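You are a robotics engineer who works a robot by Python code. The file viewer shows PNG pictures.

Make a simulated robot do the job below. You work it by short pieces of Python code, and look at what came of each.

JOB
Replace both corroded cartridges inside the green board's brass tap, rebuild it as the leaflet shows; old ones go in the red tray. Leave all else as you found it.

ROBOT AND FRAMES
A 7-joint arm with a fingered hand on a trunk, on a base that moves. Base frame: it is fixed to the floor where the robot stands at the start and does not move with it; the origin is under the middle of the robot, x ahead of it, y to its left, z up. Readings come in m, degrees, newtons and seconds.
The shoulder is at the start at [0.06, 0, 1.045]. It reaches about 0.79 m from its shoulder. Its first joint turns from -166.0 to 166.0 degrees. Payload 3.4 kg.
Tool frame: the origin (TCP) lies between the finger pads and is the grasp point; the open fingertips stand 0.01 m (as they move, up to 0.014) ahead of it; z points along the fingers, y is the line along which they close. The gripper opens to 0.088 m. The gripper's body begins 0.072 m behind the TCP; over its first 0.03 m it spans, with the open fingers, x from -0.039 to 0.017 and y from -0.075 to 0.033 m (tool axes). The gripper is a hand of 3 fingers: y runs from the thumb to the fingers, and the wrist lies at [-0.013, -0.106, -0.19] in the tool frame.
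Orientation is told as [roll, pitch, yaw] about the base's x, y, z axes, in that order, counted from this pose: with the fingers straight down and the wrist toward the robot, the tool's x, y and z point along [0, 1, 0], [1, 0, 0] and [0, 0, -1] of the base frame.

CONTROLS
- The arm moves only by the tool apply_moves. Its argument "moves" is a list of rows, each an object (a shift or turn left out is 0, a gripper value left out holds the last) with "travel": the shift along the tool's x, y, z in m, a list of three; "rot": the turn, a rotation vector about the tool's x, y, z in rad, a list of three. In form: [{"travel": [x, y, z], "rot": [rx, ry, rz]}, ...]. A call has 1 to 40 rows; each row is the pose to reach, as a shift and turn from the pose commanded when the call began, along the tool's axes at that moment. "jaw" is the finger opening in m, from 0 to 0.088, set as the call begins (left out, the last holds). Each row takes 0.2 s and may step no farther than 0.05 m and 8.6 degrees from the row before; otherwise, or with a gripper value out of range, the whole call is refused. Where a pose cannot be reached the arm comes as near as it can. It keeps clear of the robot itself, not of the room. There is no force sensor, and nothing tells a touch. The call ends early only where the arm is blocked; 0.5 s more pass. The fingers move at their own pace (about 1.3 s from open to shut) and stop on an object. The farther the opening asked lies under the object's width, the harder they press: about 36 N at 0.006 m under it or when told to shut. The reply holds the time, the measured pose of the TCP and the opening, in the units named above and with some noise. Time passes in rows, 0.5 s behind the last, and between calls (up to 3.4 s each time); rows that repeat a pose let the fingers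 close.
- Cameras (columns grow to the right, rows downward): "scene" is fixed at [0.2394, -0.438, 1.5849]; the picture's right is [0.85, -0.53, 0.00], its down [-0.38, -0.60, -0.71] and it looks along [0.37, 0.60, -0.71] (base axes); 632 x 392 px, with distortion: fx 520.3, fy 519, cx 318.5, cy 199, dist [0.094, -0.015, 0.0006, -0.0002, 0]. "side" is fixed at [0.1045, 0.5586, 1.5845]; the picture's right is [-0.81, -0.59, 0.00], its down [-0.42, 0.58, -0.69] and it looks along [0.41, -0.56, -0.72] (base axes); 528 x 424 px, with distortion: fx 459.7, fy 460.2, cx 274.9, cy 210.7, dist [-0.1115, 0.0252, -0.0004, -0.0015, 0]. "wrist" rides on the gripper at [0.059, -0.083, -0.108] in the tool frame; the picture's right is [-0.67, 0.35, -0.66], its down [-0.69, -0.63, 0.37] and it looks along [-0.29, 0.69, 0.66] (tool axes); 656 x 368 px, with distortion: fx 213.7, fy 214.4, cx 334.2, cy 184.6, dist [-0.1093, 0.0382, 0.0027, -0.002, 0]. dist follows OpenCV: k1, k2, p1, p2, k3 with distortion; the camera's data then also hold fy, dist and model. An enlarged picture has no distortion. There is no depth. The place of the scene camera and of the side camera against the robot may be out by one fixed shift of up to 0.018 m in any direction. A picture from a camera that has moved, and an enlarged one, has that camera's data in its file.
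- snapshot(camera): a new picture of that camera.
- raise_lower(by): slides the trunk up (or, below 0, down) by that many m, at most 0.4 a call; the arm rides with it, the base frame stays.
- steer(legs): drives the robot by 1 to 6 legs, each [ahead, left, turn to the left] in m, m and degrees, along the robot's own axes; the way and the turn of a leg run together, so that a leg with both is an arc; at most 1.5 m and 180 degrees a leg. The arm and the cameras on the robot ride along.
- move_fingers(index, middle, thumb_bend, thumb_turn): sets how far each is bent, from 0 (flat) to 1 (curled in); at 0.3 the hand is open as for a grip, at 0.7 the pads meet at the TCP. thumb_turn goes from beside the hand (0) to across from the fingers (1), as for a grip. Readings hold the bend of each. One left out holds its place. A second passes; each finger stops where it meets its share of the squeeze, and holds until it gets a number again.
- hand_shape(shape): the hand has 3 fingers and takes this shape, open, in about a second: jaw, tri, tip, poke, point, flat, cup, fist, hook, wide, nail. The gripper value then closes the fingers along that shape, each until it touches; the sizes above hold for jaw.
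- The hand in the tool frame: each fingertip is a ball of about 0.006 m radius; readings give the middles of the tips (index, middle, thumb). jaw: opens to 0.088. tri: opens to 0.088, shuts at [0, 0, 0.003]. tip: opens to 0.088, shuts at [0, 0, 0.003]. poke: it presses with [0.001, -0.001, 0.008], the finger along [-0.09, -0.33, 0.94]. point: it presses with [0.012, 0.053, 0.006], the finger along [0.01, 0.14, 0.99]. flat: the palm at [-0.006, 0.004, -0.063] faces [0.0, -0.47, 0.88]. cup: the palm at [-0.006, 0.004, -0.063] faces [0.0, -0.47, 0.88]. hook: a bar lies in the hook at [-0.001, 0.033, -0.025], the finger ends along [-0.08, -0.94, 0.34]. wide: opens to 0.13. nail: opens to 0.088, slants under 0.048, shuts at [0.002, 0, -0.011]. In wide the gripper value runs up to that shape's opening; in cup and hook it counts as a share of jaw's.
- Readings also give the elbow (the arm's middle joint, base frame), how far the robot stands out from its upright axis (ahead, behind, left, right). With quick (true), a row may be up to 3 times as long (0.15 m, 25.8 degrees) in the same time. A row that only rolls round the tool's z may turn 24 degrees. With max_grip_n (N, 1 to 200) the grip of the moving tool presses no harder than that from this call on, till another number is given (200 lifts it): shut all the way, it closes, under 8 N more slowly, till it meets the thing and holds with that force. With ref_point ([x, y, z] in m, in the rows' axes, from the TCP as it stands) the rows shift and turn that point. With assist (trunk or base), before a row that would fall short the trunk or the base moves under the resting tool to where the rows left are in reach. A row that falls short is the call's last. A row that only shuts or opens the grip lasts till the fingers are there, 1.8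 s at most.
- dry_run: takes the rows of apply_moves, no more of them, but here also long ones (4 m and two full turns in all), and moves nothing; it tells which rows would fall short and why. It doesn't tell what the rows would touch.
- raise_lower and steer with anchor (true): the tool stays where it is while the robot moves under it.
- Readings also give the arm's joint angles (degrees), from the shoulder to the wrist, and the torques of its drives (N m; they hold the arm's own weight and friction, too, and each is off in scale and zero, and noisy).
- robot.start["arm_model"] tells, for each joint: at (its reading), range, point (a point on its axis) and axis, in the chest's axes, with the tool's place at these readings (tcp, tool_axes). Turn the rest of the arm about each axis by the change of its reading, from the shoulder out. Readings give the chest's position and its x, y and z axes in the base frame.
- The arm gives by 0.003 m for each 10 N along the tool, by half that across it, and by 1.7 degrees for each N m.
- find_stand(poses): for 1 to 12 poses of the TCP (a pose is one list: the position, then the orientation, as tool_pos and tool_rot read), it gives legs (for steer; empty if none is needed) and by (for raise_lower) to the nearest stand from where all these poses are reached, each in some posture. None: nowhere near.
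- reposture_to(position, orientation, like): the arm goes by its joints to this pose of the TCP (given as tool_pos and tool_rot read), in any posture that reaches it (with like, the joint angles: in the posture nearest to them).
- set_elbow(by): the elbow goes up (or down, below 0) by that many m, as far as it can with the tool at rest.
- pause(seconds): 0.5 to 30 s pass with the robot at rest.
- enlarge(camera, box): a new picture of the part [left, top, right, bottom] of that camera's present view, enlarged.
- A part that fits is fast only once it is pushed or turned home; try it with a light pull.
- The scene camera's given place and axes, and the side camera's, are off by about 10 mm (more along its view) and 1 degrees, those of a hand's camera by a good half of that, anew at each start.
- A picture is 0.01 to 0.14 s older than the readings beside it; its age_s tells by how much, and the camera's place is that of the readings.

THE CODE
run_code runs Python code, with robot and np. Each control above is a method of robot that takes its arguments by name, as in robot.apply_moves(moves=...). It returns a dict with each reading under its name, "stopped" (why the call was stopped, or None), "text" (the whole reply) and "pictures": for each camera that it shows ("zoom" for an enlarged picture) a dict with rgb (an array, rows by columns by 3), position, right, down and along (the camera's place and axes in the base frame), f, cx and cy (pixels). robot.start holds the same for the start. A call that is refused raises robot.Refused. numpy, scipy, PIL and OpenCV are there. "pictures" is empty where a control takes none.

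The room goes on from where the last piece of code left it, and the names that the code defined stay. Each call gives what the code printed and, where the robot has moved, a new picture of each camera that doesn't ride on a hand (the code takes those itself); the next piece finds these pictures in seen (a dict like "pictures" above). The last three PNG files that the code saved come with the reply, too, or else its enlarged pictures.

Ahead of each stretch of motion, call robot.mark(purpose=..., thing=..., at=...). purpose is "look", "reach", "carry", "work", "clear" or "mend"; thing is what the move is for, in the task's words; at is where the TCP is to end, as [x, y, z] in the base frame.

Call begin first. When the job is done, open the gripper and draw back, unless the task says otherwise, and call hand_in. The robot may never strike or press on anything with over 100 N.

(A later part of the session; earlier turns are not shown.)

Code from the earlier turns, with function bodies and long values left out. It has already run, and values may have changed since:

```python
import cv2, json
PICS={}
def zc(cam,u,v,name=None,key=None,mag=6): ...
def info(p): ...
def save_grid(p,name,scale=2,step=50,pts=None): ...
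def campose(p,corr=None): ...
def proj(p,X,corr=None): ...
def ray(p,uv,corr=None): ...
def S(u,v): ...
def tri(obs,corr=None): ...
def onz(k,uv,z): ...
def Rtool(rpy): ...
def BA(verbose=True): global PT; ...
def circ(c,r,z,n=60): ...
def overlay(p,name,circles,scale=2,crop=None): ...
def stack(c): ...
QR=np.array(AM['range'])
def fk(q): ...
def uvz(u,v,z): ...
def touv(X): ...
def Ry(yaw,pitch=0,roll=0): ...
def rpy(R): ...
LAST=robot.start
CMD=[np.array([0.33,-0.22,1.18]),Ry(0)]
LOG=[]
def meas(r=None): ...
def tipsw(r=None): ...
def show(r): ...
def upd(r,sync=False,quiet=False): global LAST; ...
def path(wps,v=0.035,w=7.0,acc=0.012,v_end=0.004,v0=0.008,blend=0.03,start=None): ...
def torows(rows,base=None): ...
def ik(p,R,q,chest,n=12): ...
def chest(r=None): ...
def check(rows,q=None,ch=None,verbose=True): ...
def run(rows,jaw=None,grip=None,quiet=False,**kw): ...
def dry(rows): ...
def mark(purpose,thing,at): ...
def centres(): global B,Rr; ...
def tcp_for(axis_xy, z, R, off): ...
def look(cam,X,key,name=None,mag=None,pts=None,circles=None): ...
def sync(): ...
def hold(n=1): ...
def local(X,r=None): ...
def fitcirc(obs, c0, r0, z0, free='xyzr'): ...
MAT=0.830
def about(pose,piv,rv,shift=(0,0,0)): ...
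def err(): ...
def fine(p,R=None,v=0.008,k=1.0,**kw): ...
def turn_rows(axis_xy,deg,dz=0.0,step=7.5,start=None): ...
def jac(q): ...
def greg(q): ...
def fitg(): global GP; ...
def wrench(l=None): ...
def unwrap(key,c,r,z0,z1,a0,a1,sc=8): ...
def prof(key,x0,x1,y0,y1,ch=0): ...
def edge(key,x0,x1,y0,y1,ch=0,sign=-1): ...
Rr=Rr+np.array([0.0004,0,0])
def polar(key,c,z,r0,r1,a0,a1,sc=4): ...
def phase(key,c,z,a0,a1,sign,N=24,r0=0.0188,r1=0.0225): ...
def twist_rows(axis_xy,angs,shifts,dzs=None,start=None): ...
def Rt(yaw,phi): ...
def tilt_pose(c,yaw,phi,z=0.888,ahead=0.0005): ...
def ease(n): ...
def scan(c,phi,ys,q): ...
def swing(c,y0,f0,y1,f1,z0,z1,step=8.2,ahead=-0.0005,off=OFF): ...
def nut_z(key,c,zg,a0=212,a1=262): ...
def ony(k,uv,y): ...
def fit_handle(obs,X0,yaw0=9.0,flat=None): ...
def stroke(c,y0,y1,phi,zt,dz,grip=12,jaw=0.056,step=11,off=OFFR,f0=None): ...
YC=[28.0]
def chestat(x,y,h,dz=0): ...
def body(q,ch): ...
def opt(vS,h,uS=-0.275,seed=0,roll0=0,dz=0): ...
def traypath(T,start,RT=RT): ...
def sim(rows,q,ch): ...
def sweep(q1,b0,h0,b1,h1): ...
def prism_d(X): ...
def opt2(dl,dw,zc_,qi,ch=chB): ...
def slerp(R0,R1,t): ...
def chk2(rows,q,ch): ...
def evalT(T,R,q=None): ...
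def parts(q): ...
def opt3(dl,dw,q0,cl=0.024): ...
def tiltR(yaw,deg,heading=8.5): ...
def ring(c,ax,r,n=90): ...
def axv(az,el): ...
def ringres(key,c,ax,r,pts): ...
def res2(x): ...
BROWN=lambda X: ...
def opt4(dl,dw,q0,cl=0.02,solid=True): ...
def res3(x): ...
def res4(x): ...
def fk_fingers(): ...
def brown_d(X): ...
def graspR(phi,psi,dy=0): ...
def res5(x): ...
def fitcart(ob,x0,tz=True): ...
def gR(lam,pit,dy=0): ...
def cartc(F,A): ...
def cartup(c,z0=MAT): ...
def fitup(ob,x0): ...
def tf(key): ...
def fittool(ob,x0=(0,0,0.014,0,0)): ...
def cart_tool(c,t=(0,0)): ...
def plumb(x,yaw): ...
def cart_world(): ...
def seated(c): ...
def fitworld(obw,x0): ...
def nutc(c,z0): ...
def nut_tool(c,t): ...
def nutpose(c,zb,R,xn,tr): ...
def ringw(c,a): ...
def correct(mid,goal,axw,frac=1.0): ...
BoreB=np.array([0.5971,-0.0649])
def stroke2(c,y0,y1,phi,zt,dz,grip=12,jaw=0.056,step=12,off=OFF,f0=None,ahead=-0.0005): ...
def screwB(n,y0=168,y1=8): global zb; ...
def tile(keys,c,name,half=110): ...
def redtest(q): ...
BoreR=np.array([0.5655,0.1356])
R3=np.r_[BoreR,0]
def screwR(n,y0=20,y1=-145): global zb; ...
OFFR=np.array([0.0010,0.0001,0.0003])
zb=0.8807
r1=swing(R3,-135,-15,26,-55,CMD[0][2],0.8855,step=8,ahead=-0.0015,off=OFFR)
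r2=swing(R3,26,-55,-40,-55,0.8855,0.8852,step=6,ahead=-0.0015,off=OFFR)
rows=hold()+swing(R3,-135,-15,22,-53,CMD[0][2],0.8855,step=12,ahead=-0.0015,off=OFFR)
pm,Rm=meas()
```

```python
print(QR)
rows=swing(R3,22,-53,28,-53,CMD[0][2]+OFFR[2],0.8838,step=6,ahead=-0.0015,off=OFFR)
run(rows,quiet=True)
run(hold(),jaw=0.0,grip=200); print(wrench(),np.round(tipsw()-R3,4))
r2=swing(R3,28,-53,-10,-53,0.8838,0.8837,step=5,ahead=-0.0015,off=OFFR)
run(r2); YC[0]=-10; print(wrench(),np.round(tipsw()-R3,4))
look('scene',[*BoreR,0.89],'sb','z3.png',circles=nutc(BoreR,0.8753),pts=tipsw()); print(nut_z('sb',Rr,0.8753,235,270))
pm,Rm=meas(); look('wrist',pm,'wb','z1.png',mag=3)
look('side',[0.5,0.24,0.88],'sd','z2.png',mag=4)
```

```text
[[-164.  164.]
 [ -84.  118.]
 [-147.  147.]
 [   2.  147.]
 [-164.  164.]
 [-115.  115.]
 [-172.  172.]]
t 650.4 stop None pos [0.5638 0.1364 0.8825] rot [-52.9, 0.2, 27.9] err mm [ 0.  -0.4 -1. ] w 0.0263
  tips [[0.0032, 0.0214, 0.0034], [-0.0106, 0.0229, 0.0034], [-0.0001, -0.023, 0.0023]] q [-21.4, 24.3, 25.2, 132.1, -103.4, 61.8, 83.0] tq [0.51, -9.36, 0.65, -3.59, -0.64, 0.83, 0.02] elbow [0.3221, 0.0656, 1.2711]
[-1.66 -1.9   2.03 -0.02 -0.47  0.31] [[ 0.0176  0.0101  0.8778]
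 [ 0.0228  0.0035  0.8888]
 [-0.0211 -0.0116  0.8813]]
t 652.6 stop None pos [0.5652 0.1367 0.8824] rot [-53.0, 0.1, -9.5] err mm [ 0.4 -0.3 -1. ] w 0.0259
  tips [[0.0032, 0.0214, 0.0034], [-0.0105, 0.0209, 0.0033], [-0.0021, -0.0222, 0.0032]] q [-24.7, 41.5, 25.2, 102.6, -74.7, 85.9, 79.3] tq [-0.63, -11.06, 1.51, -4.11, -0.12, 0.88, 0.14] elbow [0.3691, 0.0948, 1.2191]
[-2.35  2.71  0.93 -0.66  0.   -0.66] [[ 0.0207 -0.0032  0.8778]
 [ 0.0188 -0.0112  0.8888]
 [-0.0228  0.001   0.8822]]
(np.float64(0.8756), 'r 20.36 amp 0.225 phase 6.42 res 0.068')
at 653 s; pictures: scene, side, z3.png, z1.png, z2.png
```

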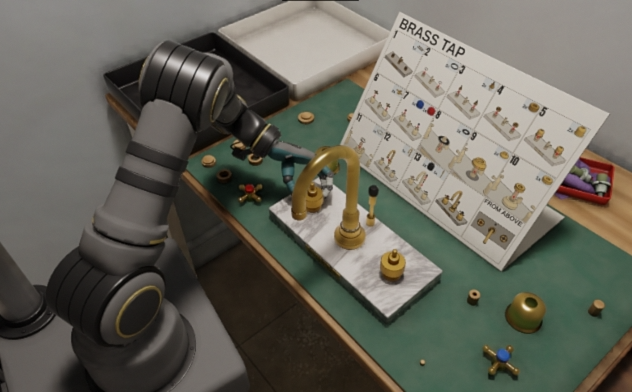

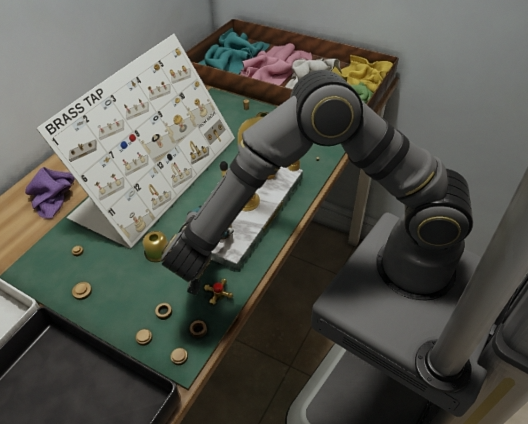

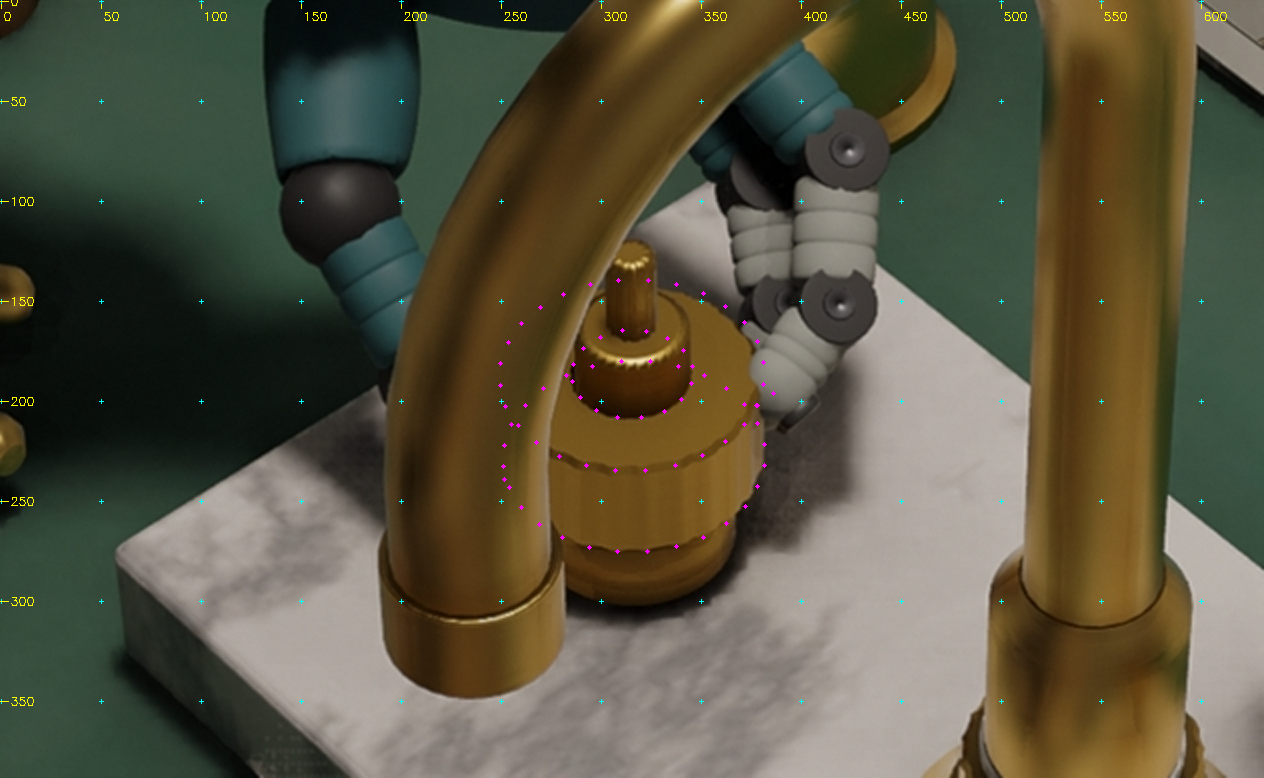

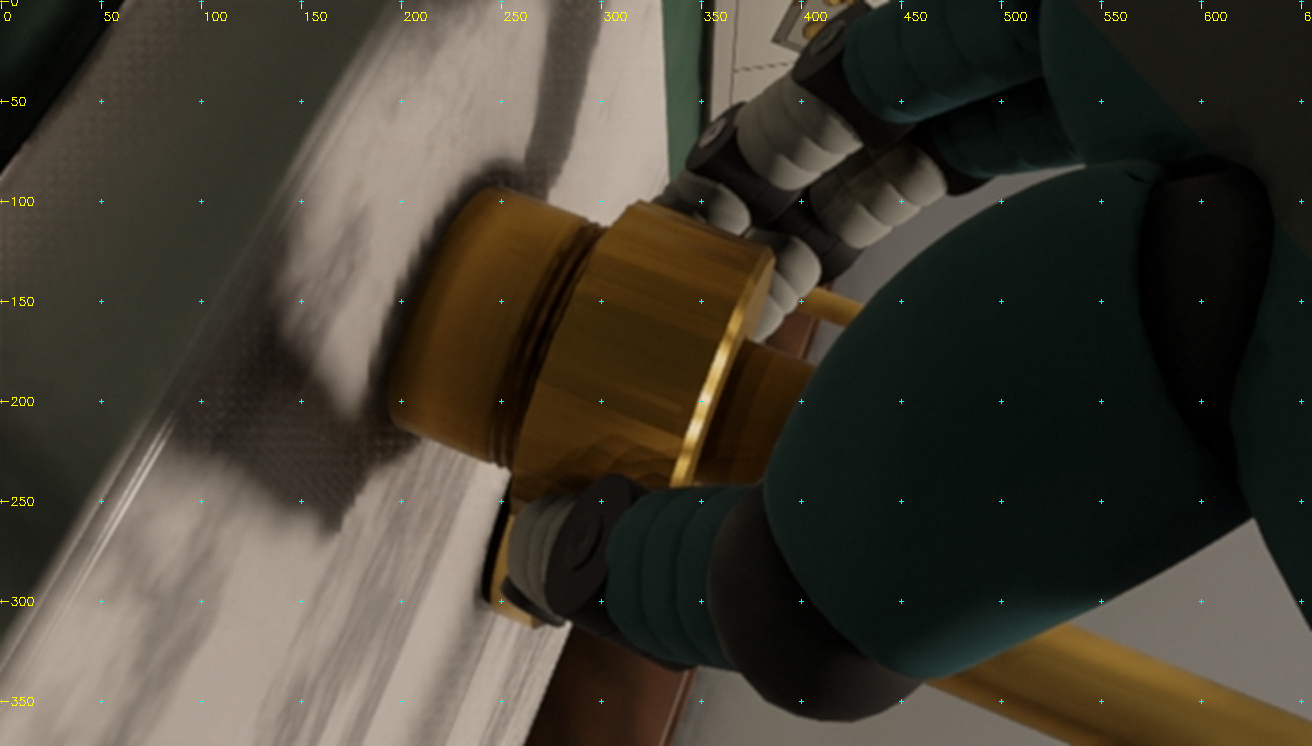

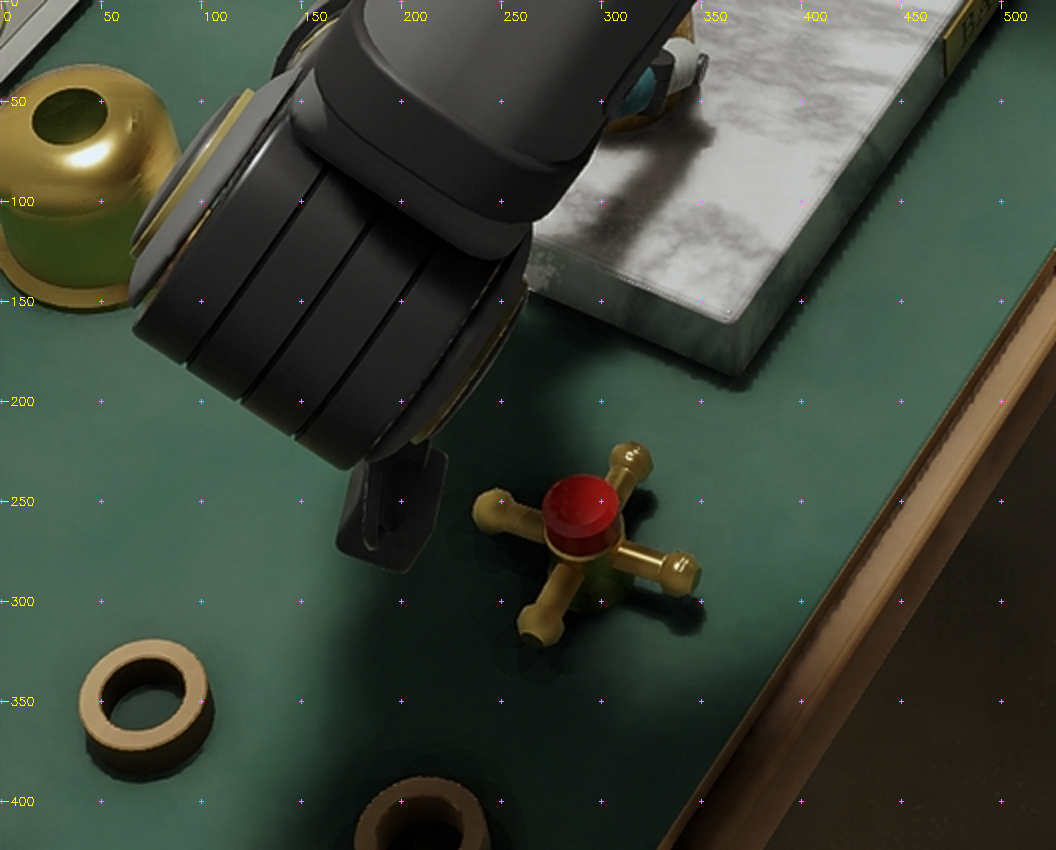

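```python
def plane(key,x0,x1,y0,y1,z,res=0.0001):
    xs=np.arange(x0,x1,res); ys=np.arange(y0,y1,res); X,Y=np.meshgrid(xs,ys)
    q=proj(PICS[key],np.c_[X.ravel(),Y.ravel(),np.full(X.size,z)]).astype(np.float32)
    g=cv2.cvtColor(PICS[key]['rgb'],cv2.COLOR_RGB2GRAY).astype(np.float32)
    return cv2.remap(g,q[:,0].reshape(X.shape),q[:,1].reshape(X.shape),cv2.INTER_CUBIC)
def shift(ka,kb,box,z,res=0.0001):
    A=np.log(plane(ka,*box,z,res)+10); Bm=np.log(plane(kb,*box,z,res)+10)
    hp=lambda im: cv2.GaussianBlur(im,(0,0),2)-cv2.GaussianBlur(im,(0,0),12)
    A,Bm=hp(A),hp(Bm); m=15
    c=cv2.matchTemplate(Bm,A[m:-m,m:-m],cv2.TM_CCOEFF_NORMED); j,i=np.unravel_index(c.argmax(),c.shape)
    def sub(a,b,c_): return 0.5*(a-c_)/(a-2*b+c_)
    try: return np.round([(i-m+sub(*c[j,i-1:i+2]))*res*1000,(j-m+sub(*c[j-1:j+2,i]))*res*1000,c.max()],3)
    except: return (i-m,j-m,c.max())
for ka in ['sc57','sc58a','sc58b','sc59','sa']:
    print(ka,'marble',shift(ka,'sb',(0.53,0.56,0.075,0.11),0.856),'body',shift(ka,'sb',(0.548,0.57,0.113,0.128),0.858),'nut bottom',shift(ka,'sb',(0.548,0.568,0.112,0.125),0.8755))
```

```text
code211:7: RuntimeWarning: invalid value encountered in log
  A=np.log(plane(ka,*box,z,res)+10); Bm=np.log(plane(kb,*box,z,res)+10)
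sc57 marble (np.int64(-15), np.int64(-15), np.float32(0.0)) body [0.627 0.13  0.952] nut bottom [ 0.657 -0.017  0.875]
sc58a marble (np.int64(-15), np.int64(-15), np.float32(0.0)) body [0.635 0.127 0.963] nut bottom [ 0.671 -0.004  0.874]
sc58b marble (np.int64(-15), np.int64(-15), np.float32(0.0)) body [0.354 0.165 0.964] nut bottom [-0.001  0.081  0.852]
sc59 marble (np.int64(-15), np.int64(-15), np.float32(0.0)) body [0.537 0.106 0.973] nut bottom [ 0.367 -0.721  0.883]
sa marble (np.int64(-15), np.int64(-15), np.float32(0.0)) body [-0.003 -0.014  0.986] nut bottom [-0.044 -0.036  0.905]
at 653 s; pictures: none, as the robot has not moved
```

```python
r2=swing(R3,-10,-53,-22,-53,0.8837,0.8837,step=4,ahead=-0.0015,off=OFFR)
run(r2); YC[0]=-22; print(wrench(),np.round(tipsw()-R3,4))
look('scene',[*BoreR,0.89],'sc','z3.png',circles=nutc(BoreR,0.8753),pts=tipsw()); print(nut_z('sc',Rr,0.8753,235,270))
print('body',shift('sb','sc',(0.548,0.57,0.113,0.128),0.858),'nut bottom',shift('sb','sc',(0.548,0.568,0.112,0.125),0.8755))
bR=np.array([0.662,0.237])
def bellc(c,z0): return [circ(c,0.028,z0+0.002,32),circ(c,0.0095,z0+0.048,16),circ(c,0.0235,z0+0.025,28)]
look('side',[*bR,0.86],'sd','z2.png',circles=bellc(bR,MAT))
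look('scene',[*bR,0.86],'sa','z1.png',circles=bellc(bR,MAT))
for l in LOG:
    if 0<l['time_s']<32 or 182<l['time_s']<207: print(l['time_s'],l['tool_pos'],l['tool_rot'],l['grip_width'],np.round(l['joint angles']),l['fingertips'] if l['grip_width']<0.04 else '')
```

```text
t 654.1 stop None pos [0.5647 0.1365 0.8821] rot [-52.9, -0.2, -21.4] err mm [-0.4 -0.4 -1.3] w 0.0253
  tips [[0.0046, 0.0221, 0.0029], [-0.0105, 0.0209, 0.0033], [-0.0021, -0.0222, 0.0032]] q [-25.5, 46.8, 23.6, 92.6, -68.1, 92.9, 80.0] tq [-1.05, -11.75, 1.93, -4.67, -0.08, 0.56, 0.15] elbow [0.3817, 0.1052, 1.2034]
[-0.97  4.77  0.48 -0.61  0.27 -0.79] [[ 0.02   -0.0067  0.8768]
 [ 0.0154 -0.0151  0.8886]
 [-0.0229  0.0054  0.8818]]
(np.float64(0.8755), 'r 20.36 amp 0.155 phase 13.33 res 0.080')
body [0.037 0.002 0.969] nut bottom [ 0.823 -0.491  0.73 ]
1.4 [0.469, -0.2199, 1.1801] [0.0, 0.0, 0.0] 0.0876 [ 44. -12.  -9.  97.  28.  73. -56.] 
4.4 [0.5959, -0.0614, 0.9556] [0.0, 0.1, 53.3] 0.0448 [  27.   15.    3.  109.   44.   56. -102.] 
5.7 [0.5932, -0.0637, 0.9191] [-0.1, 0.1, 53.3] 0.0448 [  28.   18.    3.  111.   46.   52. -108.] 
7.7 [0.5932, -0.0632, 0.9174] [0.0, -0.1, 54.0] 0.0142 [  28.   19.    3.  111.   46.   52. -109.] [[0.0042, 0.0109, 0.0018], [-0.0103, 0.012, 0.0022], [0.0009, -0.0121, 0.002]]
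8.9 [0.5925, -0.0642, 0.9263] [0.0, -0.2, 53.8] 0.0122 [  28.   18.    3.  111.   46.   54. -108.] [[0.0041, 0.0099, 0.0024], [-0.0087, 0.0109, 0.0034], [0.0009, -0.0121, 0.002]]
12.5 [0.6452, -0.2657, 0.8596] [0.0, -0.2, 53.8] 0.0123 [  42.   58.   -2.   58.   40.   74. -112.] [[0.0041, 0.0099, 0.0024], [-0.0082, 0.012, 0.0026], [-0.0019, -0.0117, 0.0014]]
13.6 [0.6453, -0.2662, 0.8423] [-4.5, 4.5, 53.8] 0.0121 [  40.   54.   -2.   66.   39.   64. -115.] [[0.007, 0.0092, 0.0013], [-0.0069, 0.0107, 0.0028], [0.0004, -0.0124, 0.002]]
15.7 [0.645, -0.2664, 0.8428] [-4.5, 4.4, 53.8] 0.0505 [  40.   54.   -2.   66.   39.   64. -115.] 
18.9 [0.5956, -0.0643, 0.8955] [-0.2, -0.1, 25.2] 0.0636 [ 27.  13.   5. 124.  60.  29. -97.] 
19.9 [0.5919, -0.0642, 0.8812] [-0.1, -0.1, 25.2] 0.0636 [  28.   15.    6.  125.   64.   28. -102.] 
21.4 [0.5917, -0.0643, 0.8811] [-0.2, -0.1, 25.2] 0.0414 [  28.   15.    6.  125.   64.   28. -102.] 
22.4 [0.5928, -0.0642, 0.8876] [-0.2, -0.1, 25.2] 0.0388 [  27.   14.    6.  125.   62.   28. -100.] [[0.005, 0.0273, 0.0029], [-0.01, 0.0264, 0.0031], [0.0001, -0.0266, 0.0023]]
26.5 [0.7361, -0.228, 0.8641] [0.0, 0.3, 15.4] 0.038 [ 31.  52.  -1.  67.  42.  42. -75.] [[0.005, 0.0273, 0.0029], [-0.01, 0.0264, 0.0031], [0.0002, -0.0252, 0.0021]]
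27.4 [0.736, -0.2278, 0.855] [0.0, 0.2, 15.4] 0.038 [ 32.  53.  -0.  67.  42.  41. -75.] [[0.005, 0.0273, 0.0029], [-0.01, 0.0264, 0.0031], [0.0002, -0.0252, 0.0021]]
28.6 [0.7344, -0.2286, 0.852] [0.0, 0.3, 15.5] 0.0654 [ 32.  54.  -0.  67.  42.  41. -76.] 
31.7 [0.5931, -0.0641, 0.8999] [0.2, 0.0, 20.1] 0.0657 [ 25.  11.   4. 126.  61.  26. -93.] 
182.4 [0.5658, 0.1348, 0.9502] [0.2, -0.2, -35.3] 0.0464 [ 30.  15.  69. 122. -62.  59. 109.] 
183.8 [0.5663, 0.1385, 0.9184] [0.2, -0.2, -35.3] 0.0464 [ 24.  21.  64. 123. -69.  59. 116.] 
185.9 [0.5656, 0.1366, 0.9174] [0.2, -0.1, -35.3] 0.0146 [ 24.  21.  63. 123. -69.  59. 117.] [[0.0074, 0.0116, 0.0027], [-0.0089, 0.0123, 0.0019], [0.0001, -0.0139, 0.0019]]
187.2 [0.5656, 0.1385, 0.9298] [0.1, -0.2, -35.3] 0.0138 [ 25.  19.  65. 122. -67.  59. 114.] [[0.0064, 0.0096, 0.0019], [-0.0089, 0.0123, 0.0019], [0.0001, -0.0139, 0.0019]]
190.9 [0.4842, 0.2457, 0.8568] [0.1, -0.2, -35.3] 0.0135 [ -8.  37.  56. 119. -74.  73. 141.] [[0.0053, 0.0073, 0.0016], [-0.0105, 0.0136, 0.0025], [-0.0015, -0.0128, 0.0014]]
192.1 [0.4846, 0.2432, 0.8399] [4.1, 4.2, -35.3] 0.0137 [ -3.  38.  56. 122. -78.  66. 145.] [[0.0053, 0.0073, 0.0016], [-0.0105, 0.0136, 0.0025], [-0.0012, -0.0126, 0.0009]]
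193.6 [0.4848, 0.2439, 0.8429] [3.9, 4.1, -35.3] 0.0471 [ -4.  38.  57. 122. -77.  66. 145.] 
196.6 [0.5652, 0.1358, 0.8935] [0.1, -0.3, -34.8] 0.0663 [ 22.  25.  61. 124. -75.  59. 122.] 
197.5 [0.565, 0.1368, 0.8814] [0.0, -0.2, -34.9] 0.0663 [ 19.  28.  59. 124. -78.  59. 124.] 
199.2 [0.5649, 0.1369, 0.8812] [0.0, -0.2, -34.9] 0.0397 [ 19.  28.  59. 124. -78.  59. 124.] [[0.0052, 0.0245, 0.0033], [-0.0089, 0.0248, 0.0033], [0.0007, -0.0289, 0.003]]
200.3 [0.5649, 0.1364, 0.89] [0.0, -0.2, -34.9] 0.0372 [ 22.  27.  61. 124. -77.  60. 123.] [[0.0056, 0.0242, 0.0035], [-0.0097, 0.0254, 0.0026], [0.0006, -0.0292, 0.0034]]
203.6 [0.6625, 0.2383, 0.863] [0.1, -0.2, -49.6] 0.037 [-10.  58.  47.  76. -78.  82. 122.] [[0.0056, 0.0242, 0.0035], [-0.0097, 0.0254, 0.0026], [0.0006, -0.0292, 0.0034]]
204.8 [0.6622, 0.2371, 0.8556] [0.1, -0.2, -49.6] 0.037 [-10.  59.  47.  76. -79.  81. 123.] [[0.0056, 0.0242, 0.0035], [-0.0097, 0.0254, 0.0026], [0.0006, -0.0292, 0.0034]]
205.9 [0.6623, 0.2367, 0.8559] [0.1, -0.2, -49.6] 0.0634 [-10.  59.  47.  76. -79.  81. 122.]
at 654 s; pictures: scene, side, z3.png, z2.png, z1.png
```

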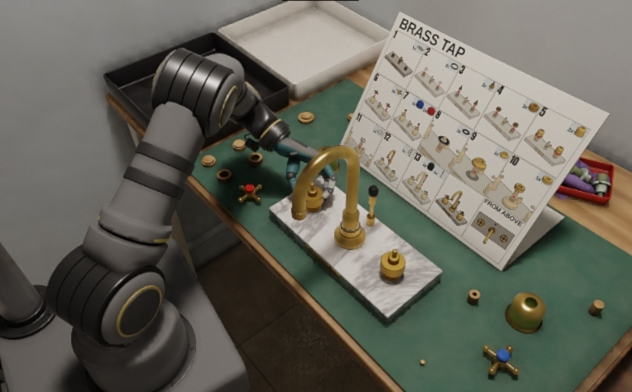

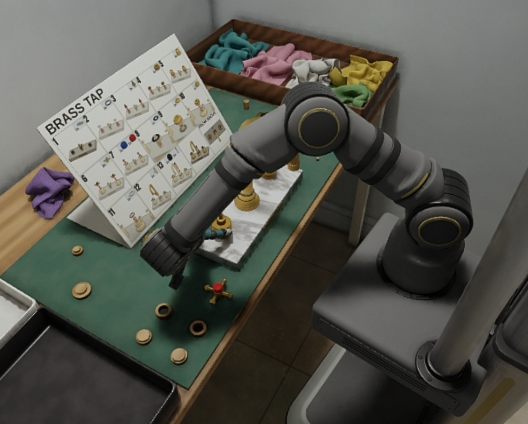

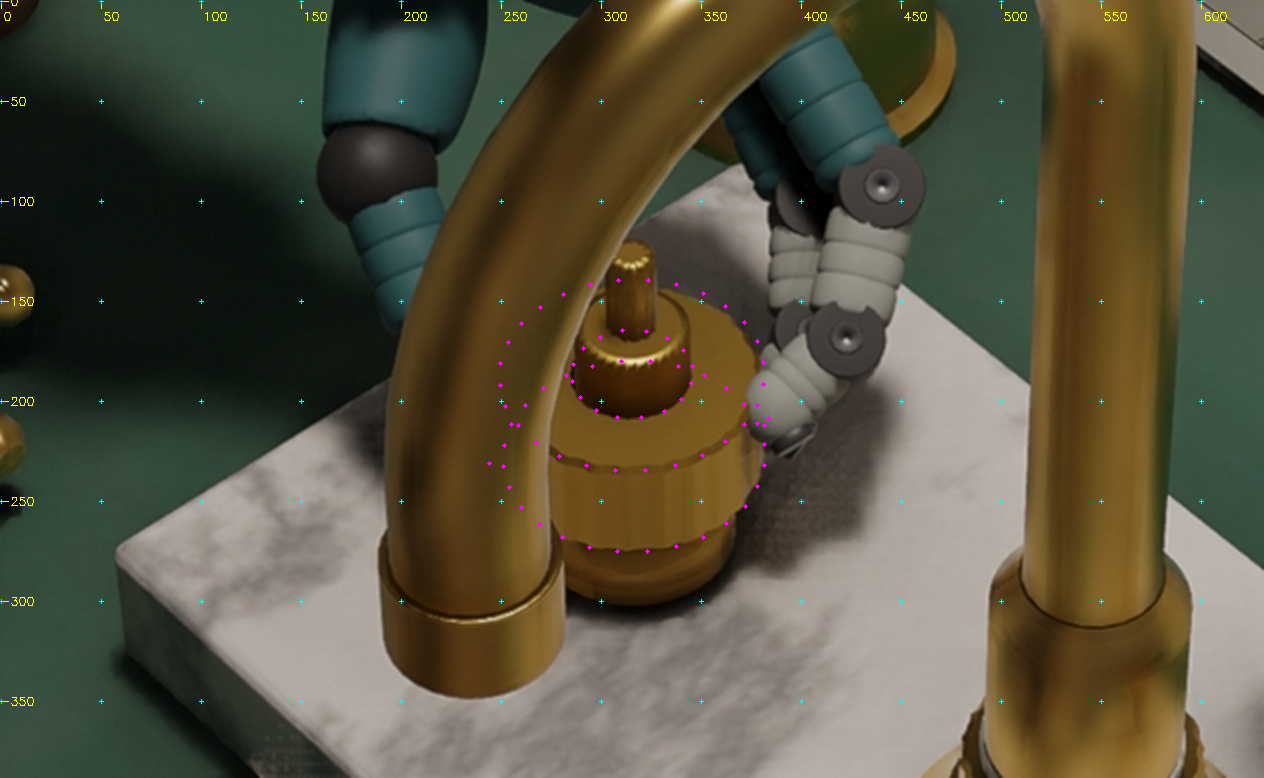

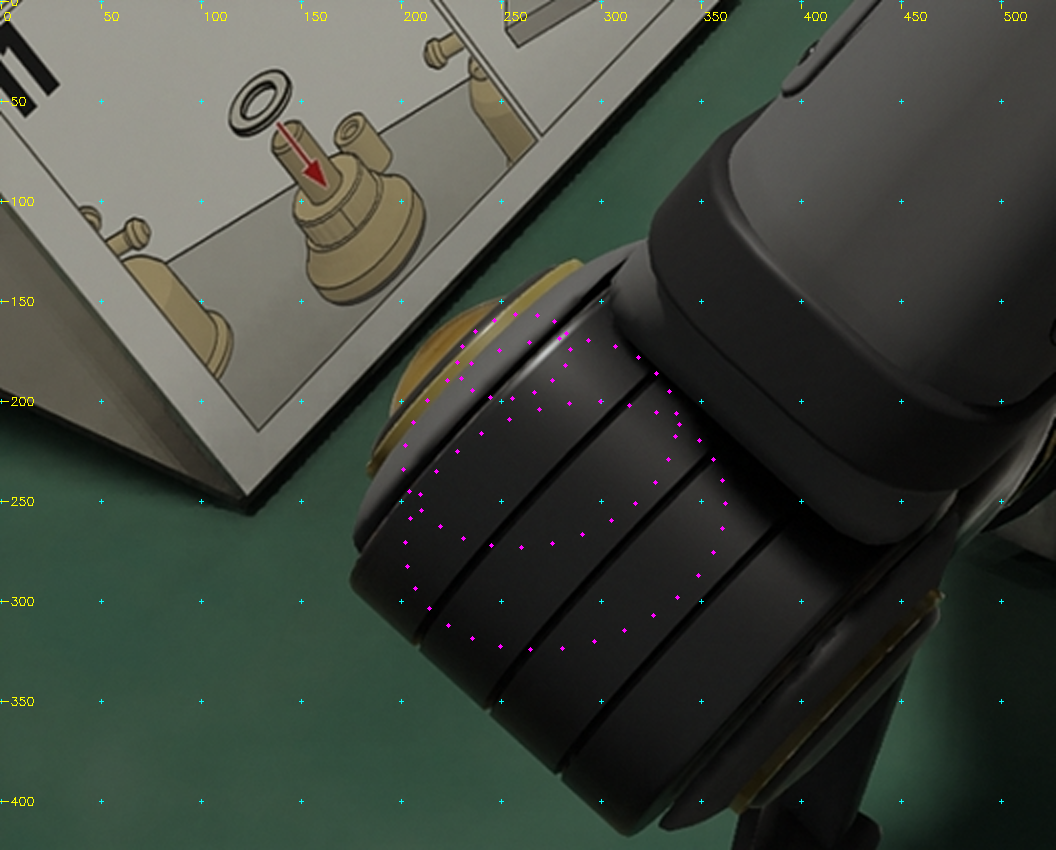

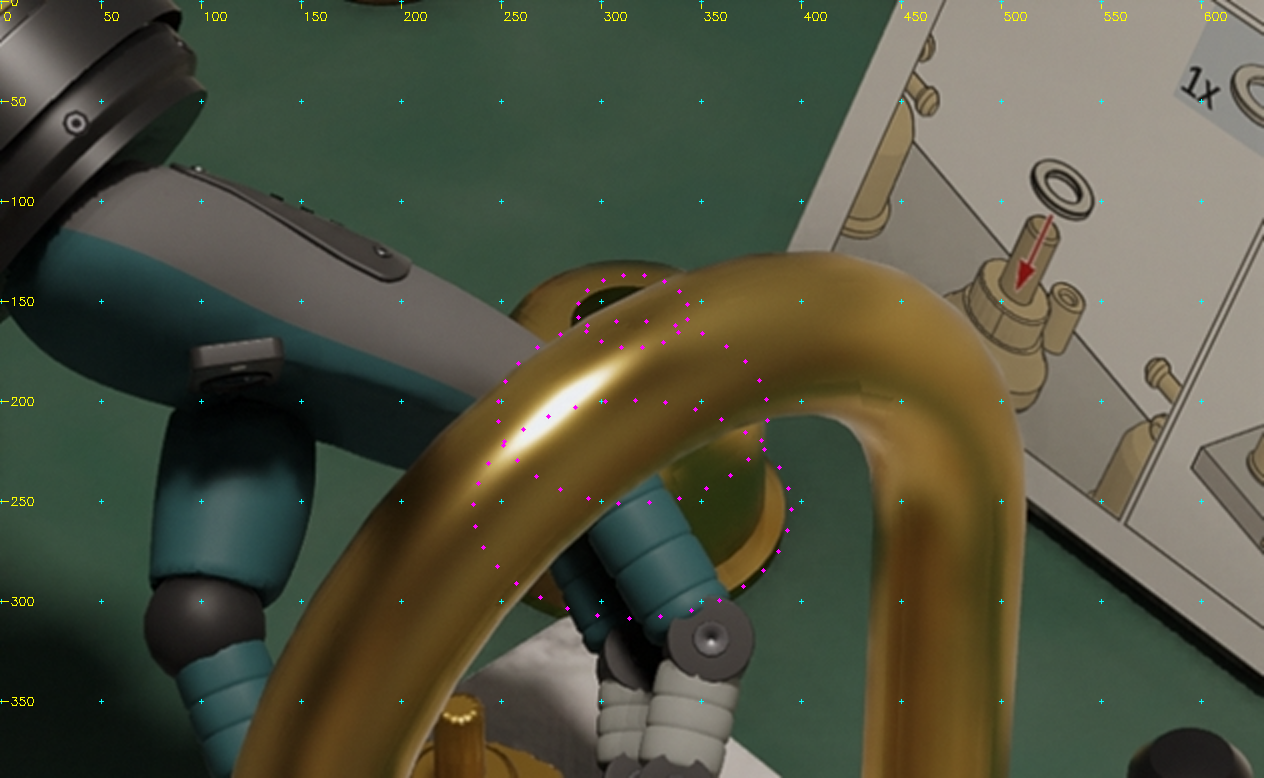

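```python
look('scene',[*BoreB,0.89],'sb2','z3.png',circles=nutc(BoreB,0.8753))
for ka in ['sc22','sc24','sc25','sc26']:
    print(ka,nut_z(ka,BoreB,0.8753),'body',shift(ka,'sb2',(0.578,0.598,-0.086,-0.070),0.858),'top',shift(ka,'sb2',(0.575,0.62,-0.088,-0.075),0.893),'spoutbase',shift(ka,'sb2',(0.555,0.60,-0.002,0.015),0.858))
print(nut_z('sb2',BoreB,0.8753))
for ka in ['sc57','sc58a']:
    print(ka,'body',shift(ka,'sc',(0.548,0.57,0.113,0.128),0.858), 'edge',shift(ka,'sc',(0.495,0.515,0.14,0.20),0.856))
def radial(key,c,z,r0,r1,a0,a1,sign):
    return phase(key,c,z,a0,a1,sign,r0=r0,r1=r1)
for k in ['sc24','sc25','sb2']: print(k,'base',radial(k,BoreB,0.856,0.0135,0.0175,205,245,-1),'bottom',radial(k,BoreB,0.8753,0.0188,0.0225,205,245,-1))
for k in ['sc57','sc58a','sa0' if 'sa0' in PICS else 'sb','sc']: print(k,'base',radial(k,BoreR,0.856,0.0135,0.0175,222,262,-1),'bottom',radial(k,BoreR,0.8753,0.0188,0.0225,222,262,-1))
```

```text
sc22 (np.float64(0.8753), 'r 20.36 amp 0.177 phase 5.37 res 0.073') body [ 0.371 -0.327  0.8  ] top [-0.008 -0.092  0.305] spoutbase [ 0.177 -0.036  0.967]
sc24 (np.float64(0.87527), 'r 20.36 amp 0.177 phase 5.29 res 0.074') body [ 0.298 -0.11   0.937] top [ 0.199 -0.347  0.336] spoutbase [ 0.193 -0.031  0.955]
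sc25 (np.float64(0.87527), 'r 20.36 amp 0.182 phase 5.10 res 0.077') body [ 0.345 -0.177  0.903] top (np.int64(-15), np.int64(2), np.float32(0.20677643)) spoutbase [ 0.202 -0.021  0.984]
sc26 (np.float64(0.87527), 'r 20.36 amp 0.184 phase 8.23 res 0.079') body [ 0.218 -0.001  0.932] top [ 0.244 -0.174  0.391] spoutbase [0.228 0.001 0.953]
(np.float64(0.87526), 'r 20.36 amp 0.174 phase 7.41 res 0.073')
sc57 body [0.445 0.182 0.937] edge [0.386 0.187 0.971]
sc58a body [0.45  0.157 0.95 ] edge [0.398 0.182 0.971]
sc24 base r 14.83 amp 0.026 phase 11.53 res 0.038 bottom r 20.28 amp 0.179 phase 6.16 res 0.066
sc25 base r 14.79 amp 0.035 phase 11.43 res 0.057 bottom r 20.29 amp 0.183 phase 6.00 res 0.068
sb2 base r 14.71 amp 0.029 phase 13.53 res 0.026 bottom r 20.27 amp 0.173 phase 7.63 res 0.067
sc57 base r 14.60 amp 0.018 phase 4.64 res 0.024 bottom r 20.31 amp 0.187 phase 0.74 res 0.064
sc58a base r 14.62 amp 0.015 phase 5.17 res 0.018 bottom r 20.32 amp 0.188 phase 0.66 res 0.066
sb base r 14.33 amp 0.016 phase 5.33 res 0.024 bottom r 19.99 amp 0.218 phase 4.77 res 0.091
sc base r 14.31 amp 0.008 phase 2.50 res 0.027 bottom r 19.99 amp 0.192 phase 11.28 res 0.053
at 654 s; pictures: z3.png
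```

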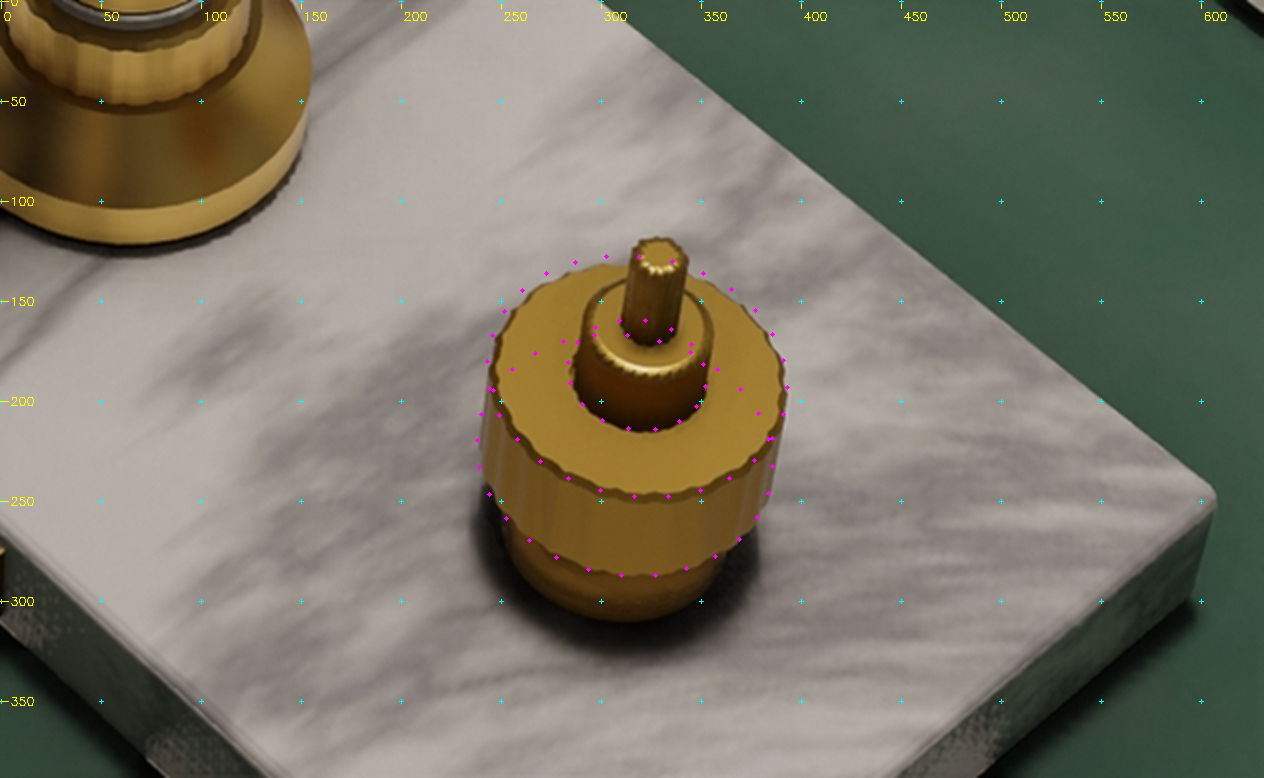

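```python
r2=swing(R3,-22,-53,-38,-53,0.8837,0.8837,step=4,ahead=-0.0015,off=OFFR); check(r2)
run(r2); YC[0]=-38; print(wrench(),np.round(tipsw()-R3,4))
look('scene',[*BoreR,0.89],'sc','z3.png',circles=nutc(BoreR,0.8753),pts=tipsw()); print(nut_z('sc',Rr,0.8753,235,270))
k='sc'; print(k,'base',radial(k,BoreR,0.856,0.0135,0.0175,222,262,-1),'bottom',radial(k,BoreR,0.8753,0.0188,0.0225,222,262,-1))
```

```text
rows 5 clear {'spout': (0.061, 4, 1), 'leaf': (0.114, 4, 3), 'knob': (0.057, 4, 1)} ikerr 0.0001 q [-25.  54.  22.  78. -60. 103.  81.] elbow [0.4003 0.1113 1.172 ]
t 655.6 stop None pos [0.5648 0.136  0.8821] rot [-52.8, -0.3, -36.8] err mm [-0.6 -0.7 -1.3] w 0.0249
  tips [[0.0051, 0.0217, 0.0031], [-0.0105, 0.0209, 0.0033], [-0.0027, -0.0231, 0.0029]] q [-25.6, 53.2, 21.5, 79.4, -60.1, 101.4, 81.5] tq [-0.69, -13.56, 1.9, -5.68, 0.02, 0.38, 0.29] elbow [0.3973, 0.1101, 1.1783]
[ 0.92  5.48  1.87 -0.08  0.45 -1.04] [[ 0.0171 -0.0121  0.8763]
 [ 0.0106 -0.0193  0.8886]
 [-0.0216  0.0111  0.8824]]
(np.float64(0.87545), 'r 20.36 amp 0.197 phase 2.41 res 0.065')
sc base r 14.30 amp 0.009 phase 8.10 res 0.023 bottom r 20.06 amp 0.188 phase 14.80 res 0.078
at 656 s; pictures: scene, side, z3.png
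```

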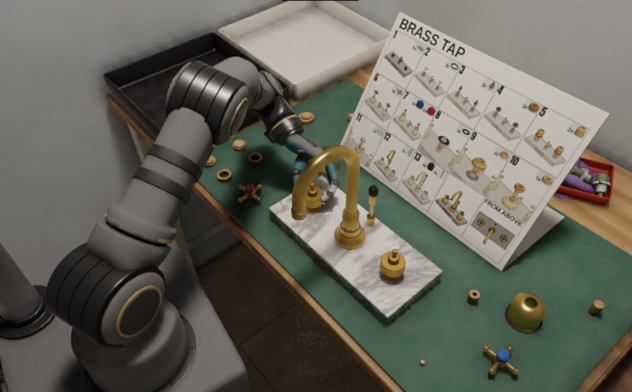

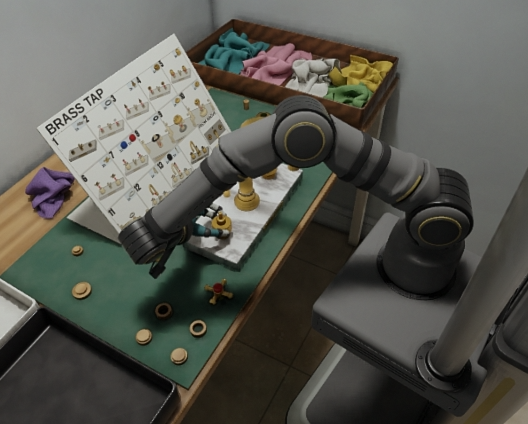

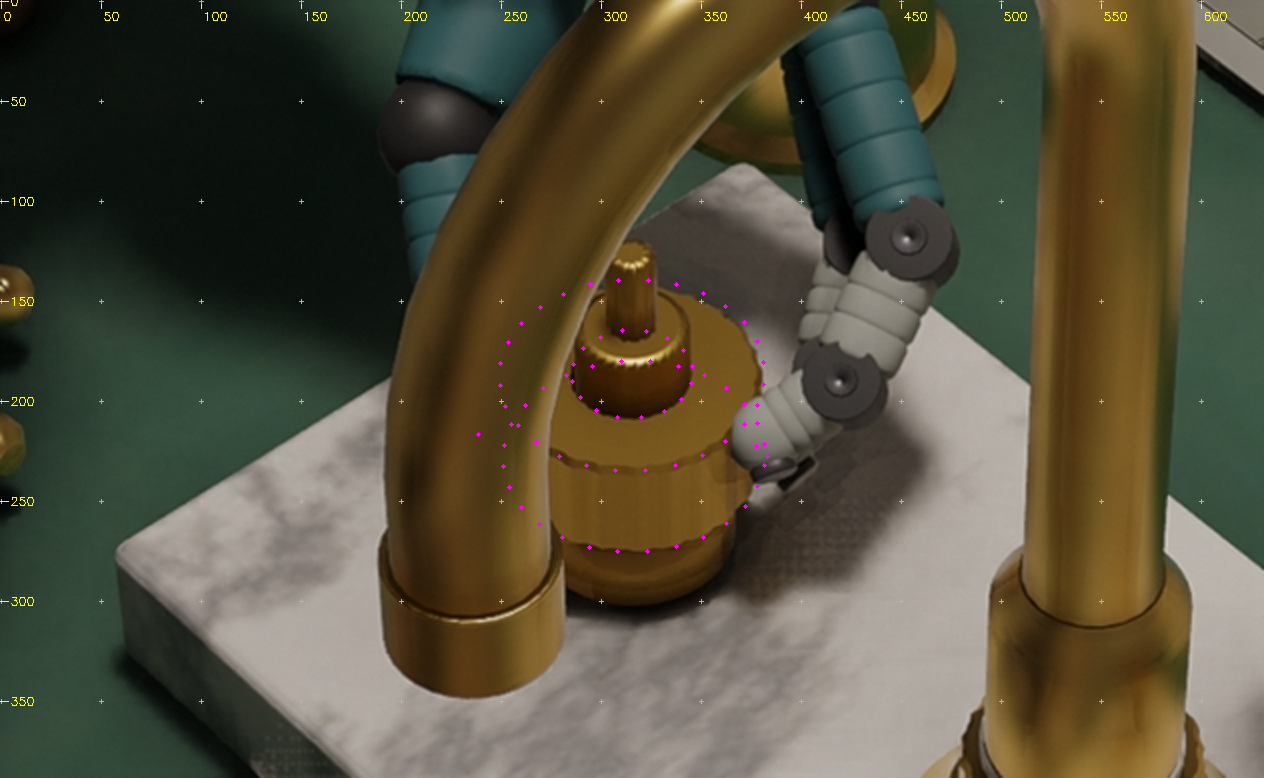

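```python
p0,R0=CMD[0].copy(),CMD[1].copy()
bR=np.array([0.6618,0.2368]); RB=Ry(-40)
gB=tcp_for(bR,0.856,RB,(-0.001,-0.001))-np.array([0.001,0,0])
wps=[(p0-R0[:,2]*0.012+[0,0,0.022],Rt(-38,-47)),([0.60,0.185,0.945],Rt(-40,-22)),(gB+[-0.005,-0.005,0.07],RB),(gB+[0,0,0.036],RB)]
rows=hold()+path(wps,v=0.03,w=8,blend=0.02,v0=0.008)
check(rows)
mark('reach','red side bell',gB)
run(rows,jaw=0.068,grip=20)
look('wrist',[*bR,0.87],'w','z1.png',mag=3,circles=bellc(bR,MAT))
look('scene',[*bR,0.86],'sc','z3.png',circles=bellc(bR,MAT),pts=tipsw())
look('side',[*bR,0.86],'sd','z2.png',circles=bellc(bR,MAT),pts=tipsw())
```

```text
rows 12 clear {'spout': (0.061, 0, 1), 'leaf': (0.043, 11, 1), 'knob': (0.057, 0, 1)} ikerr 0.0001 q [-21.  44.  25.  82. -61.  66. 110.] elbow [0.3819 0.0855 1.2128]
t 659.5 stop None pos [0.6633 0.2377 0.8925] rot [-0.1, 0.0, -40.2] err mm [1.1 0.8 0.5] w 0.0667
  tips [[0.0057, 0.0393, 0.0031], [-0.0089, 0.0394, 0.003], [0.0002, -0.0407, 0.0018]] q [-20.7, 43.7, 25.0, 81.0, -60.9, 66.2, 109.3] tq [-0.1, -11.76, 1.06, -4.78, -0.45, 0.01, 0.09] elbow [0.3846, 0.0868, 1.2091]
at 660 s; pictures: scene, side, z1.png, z3.png, z2.png
```

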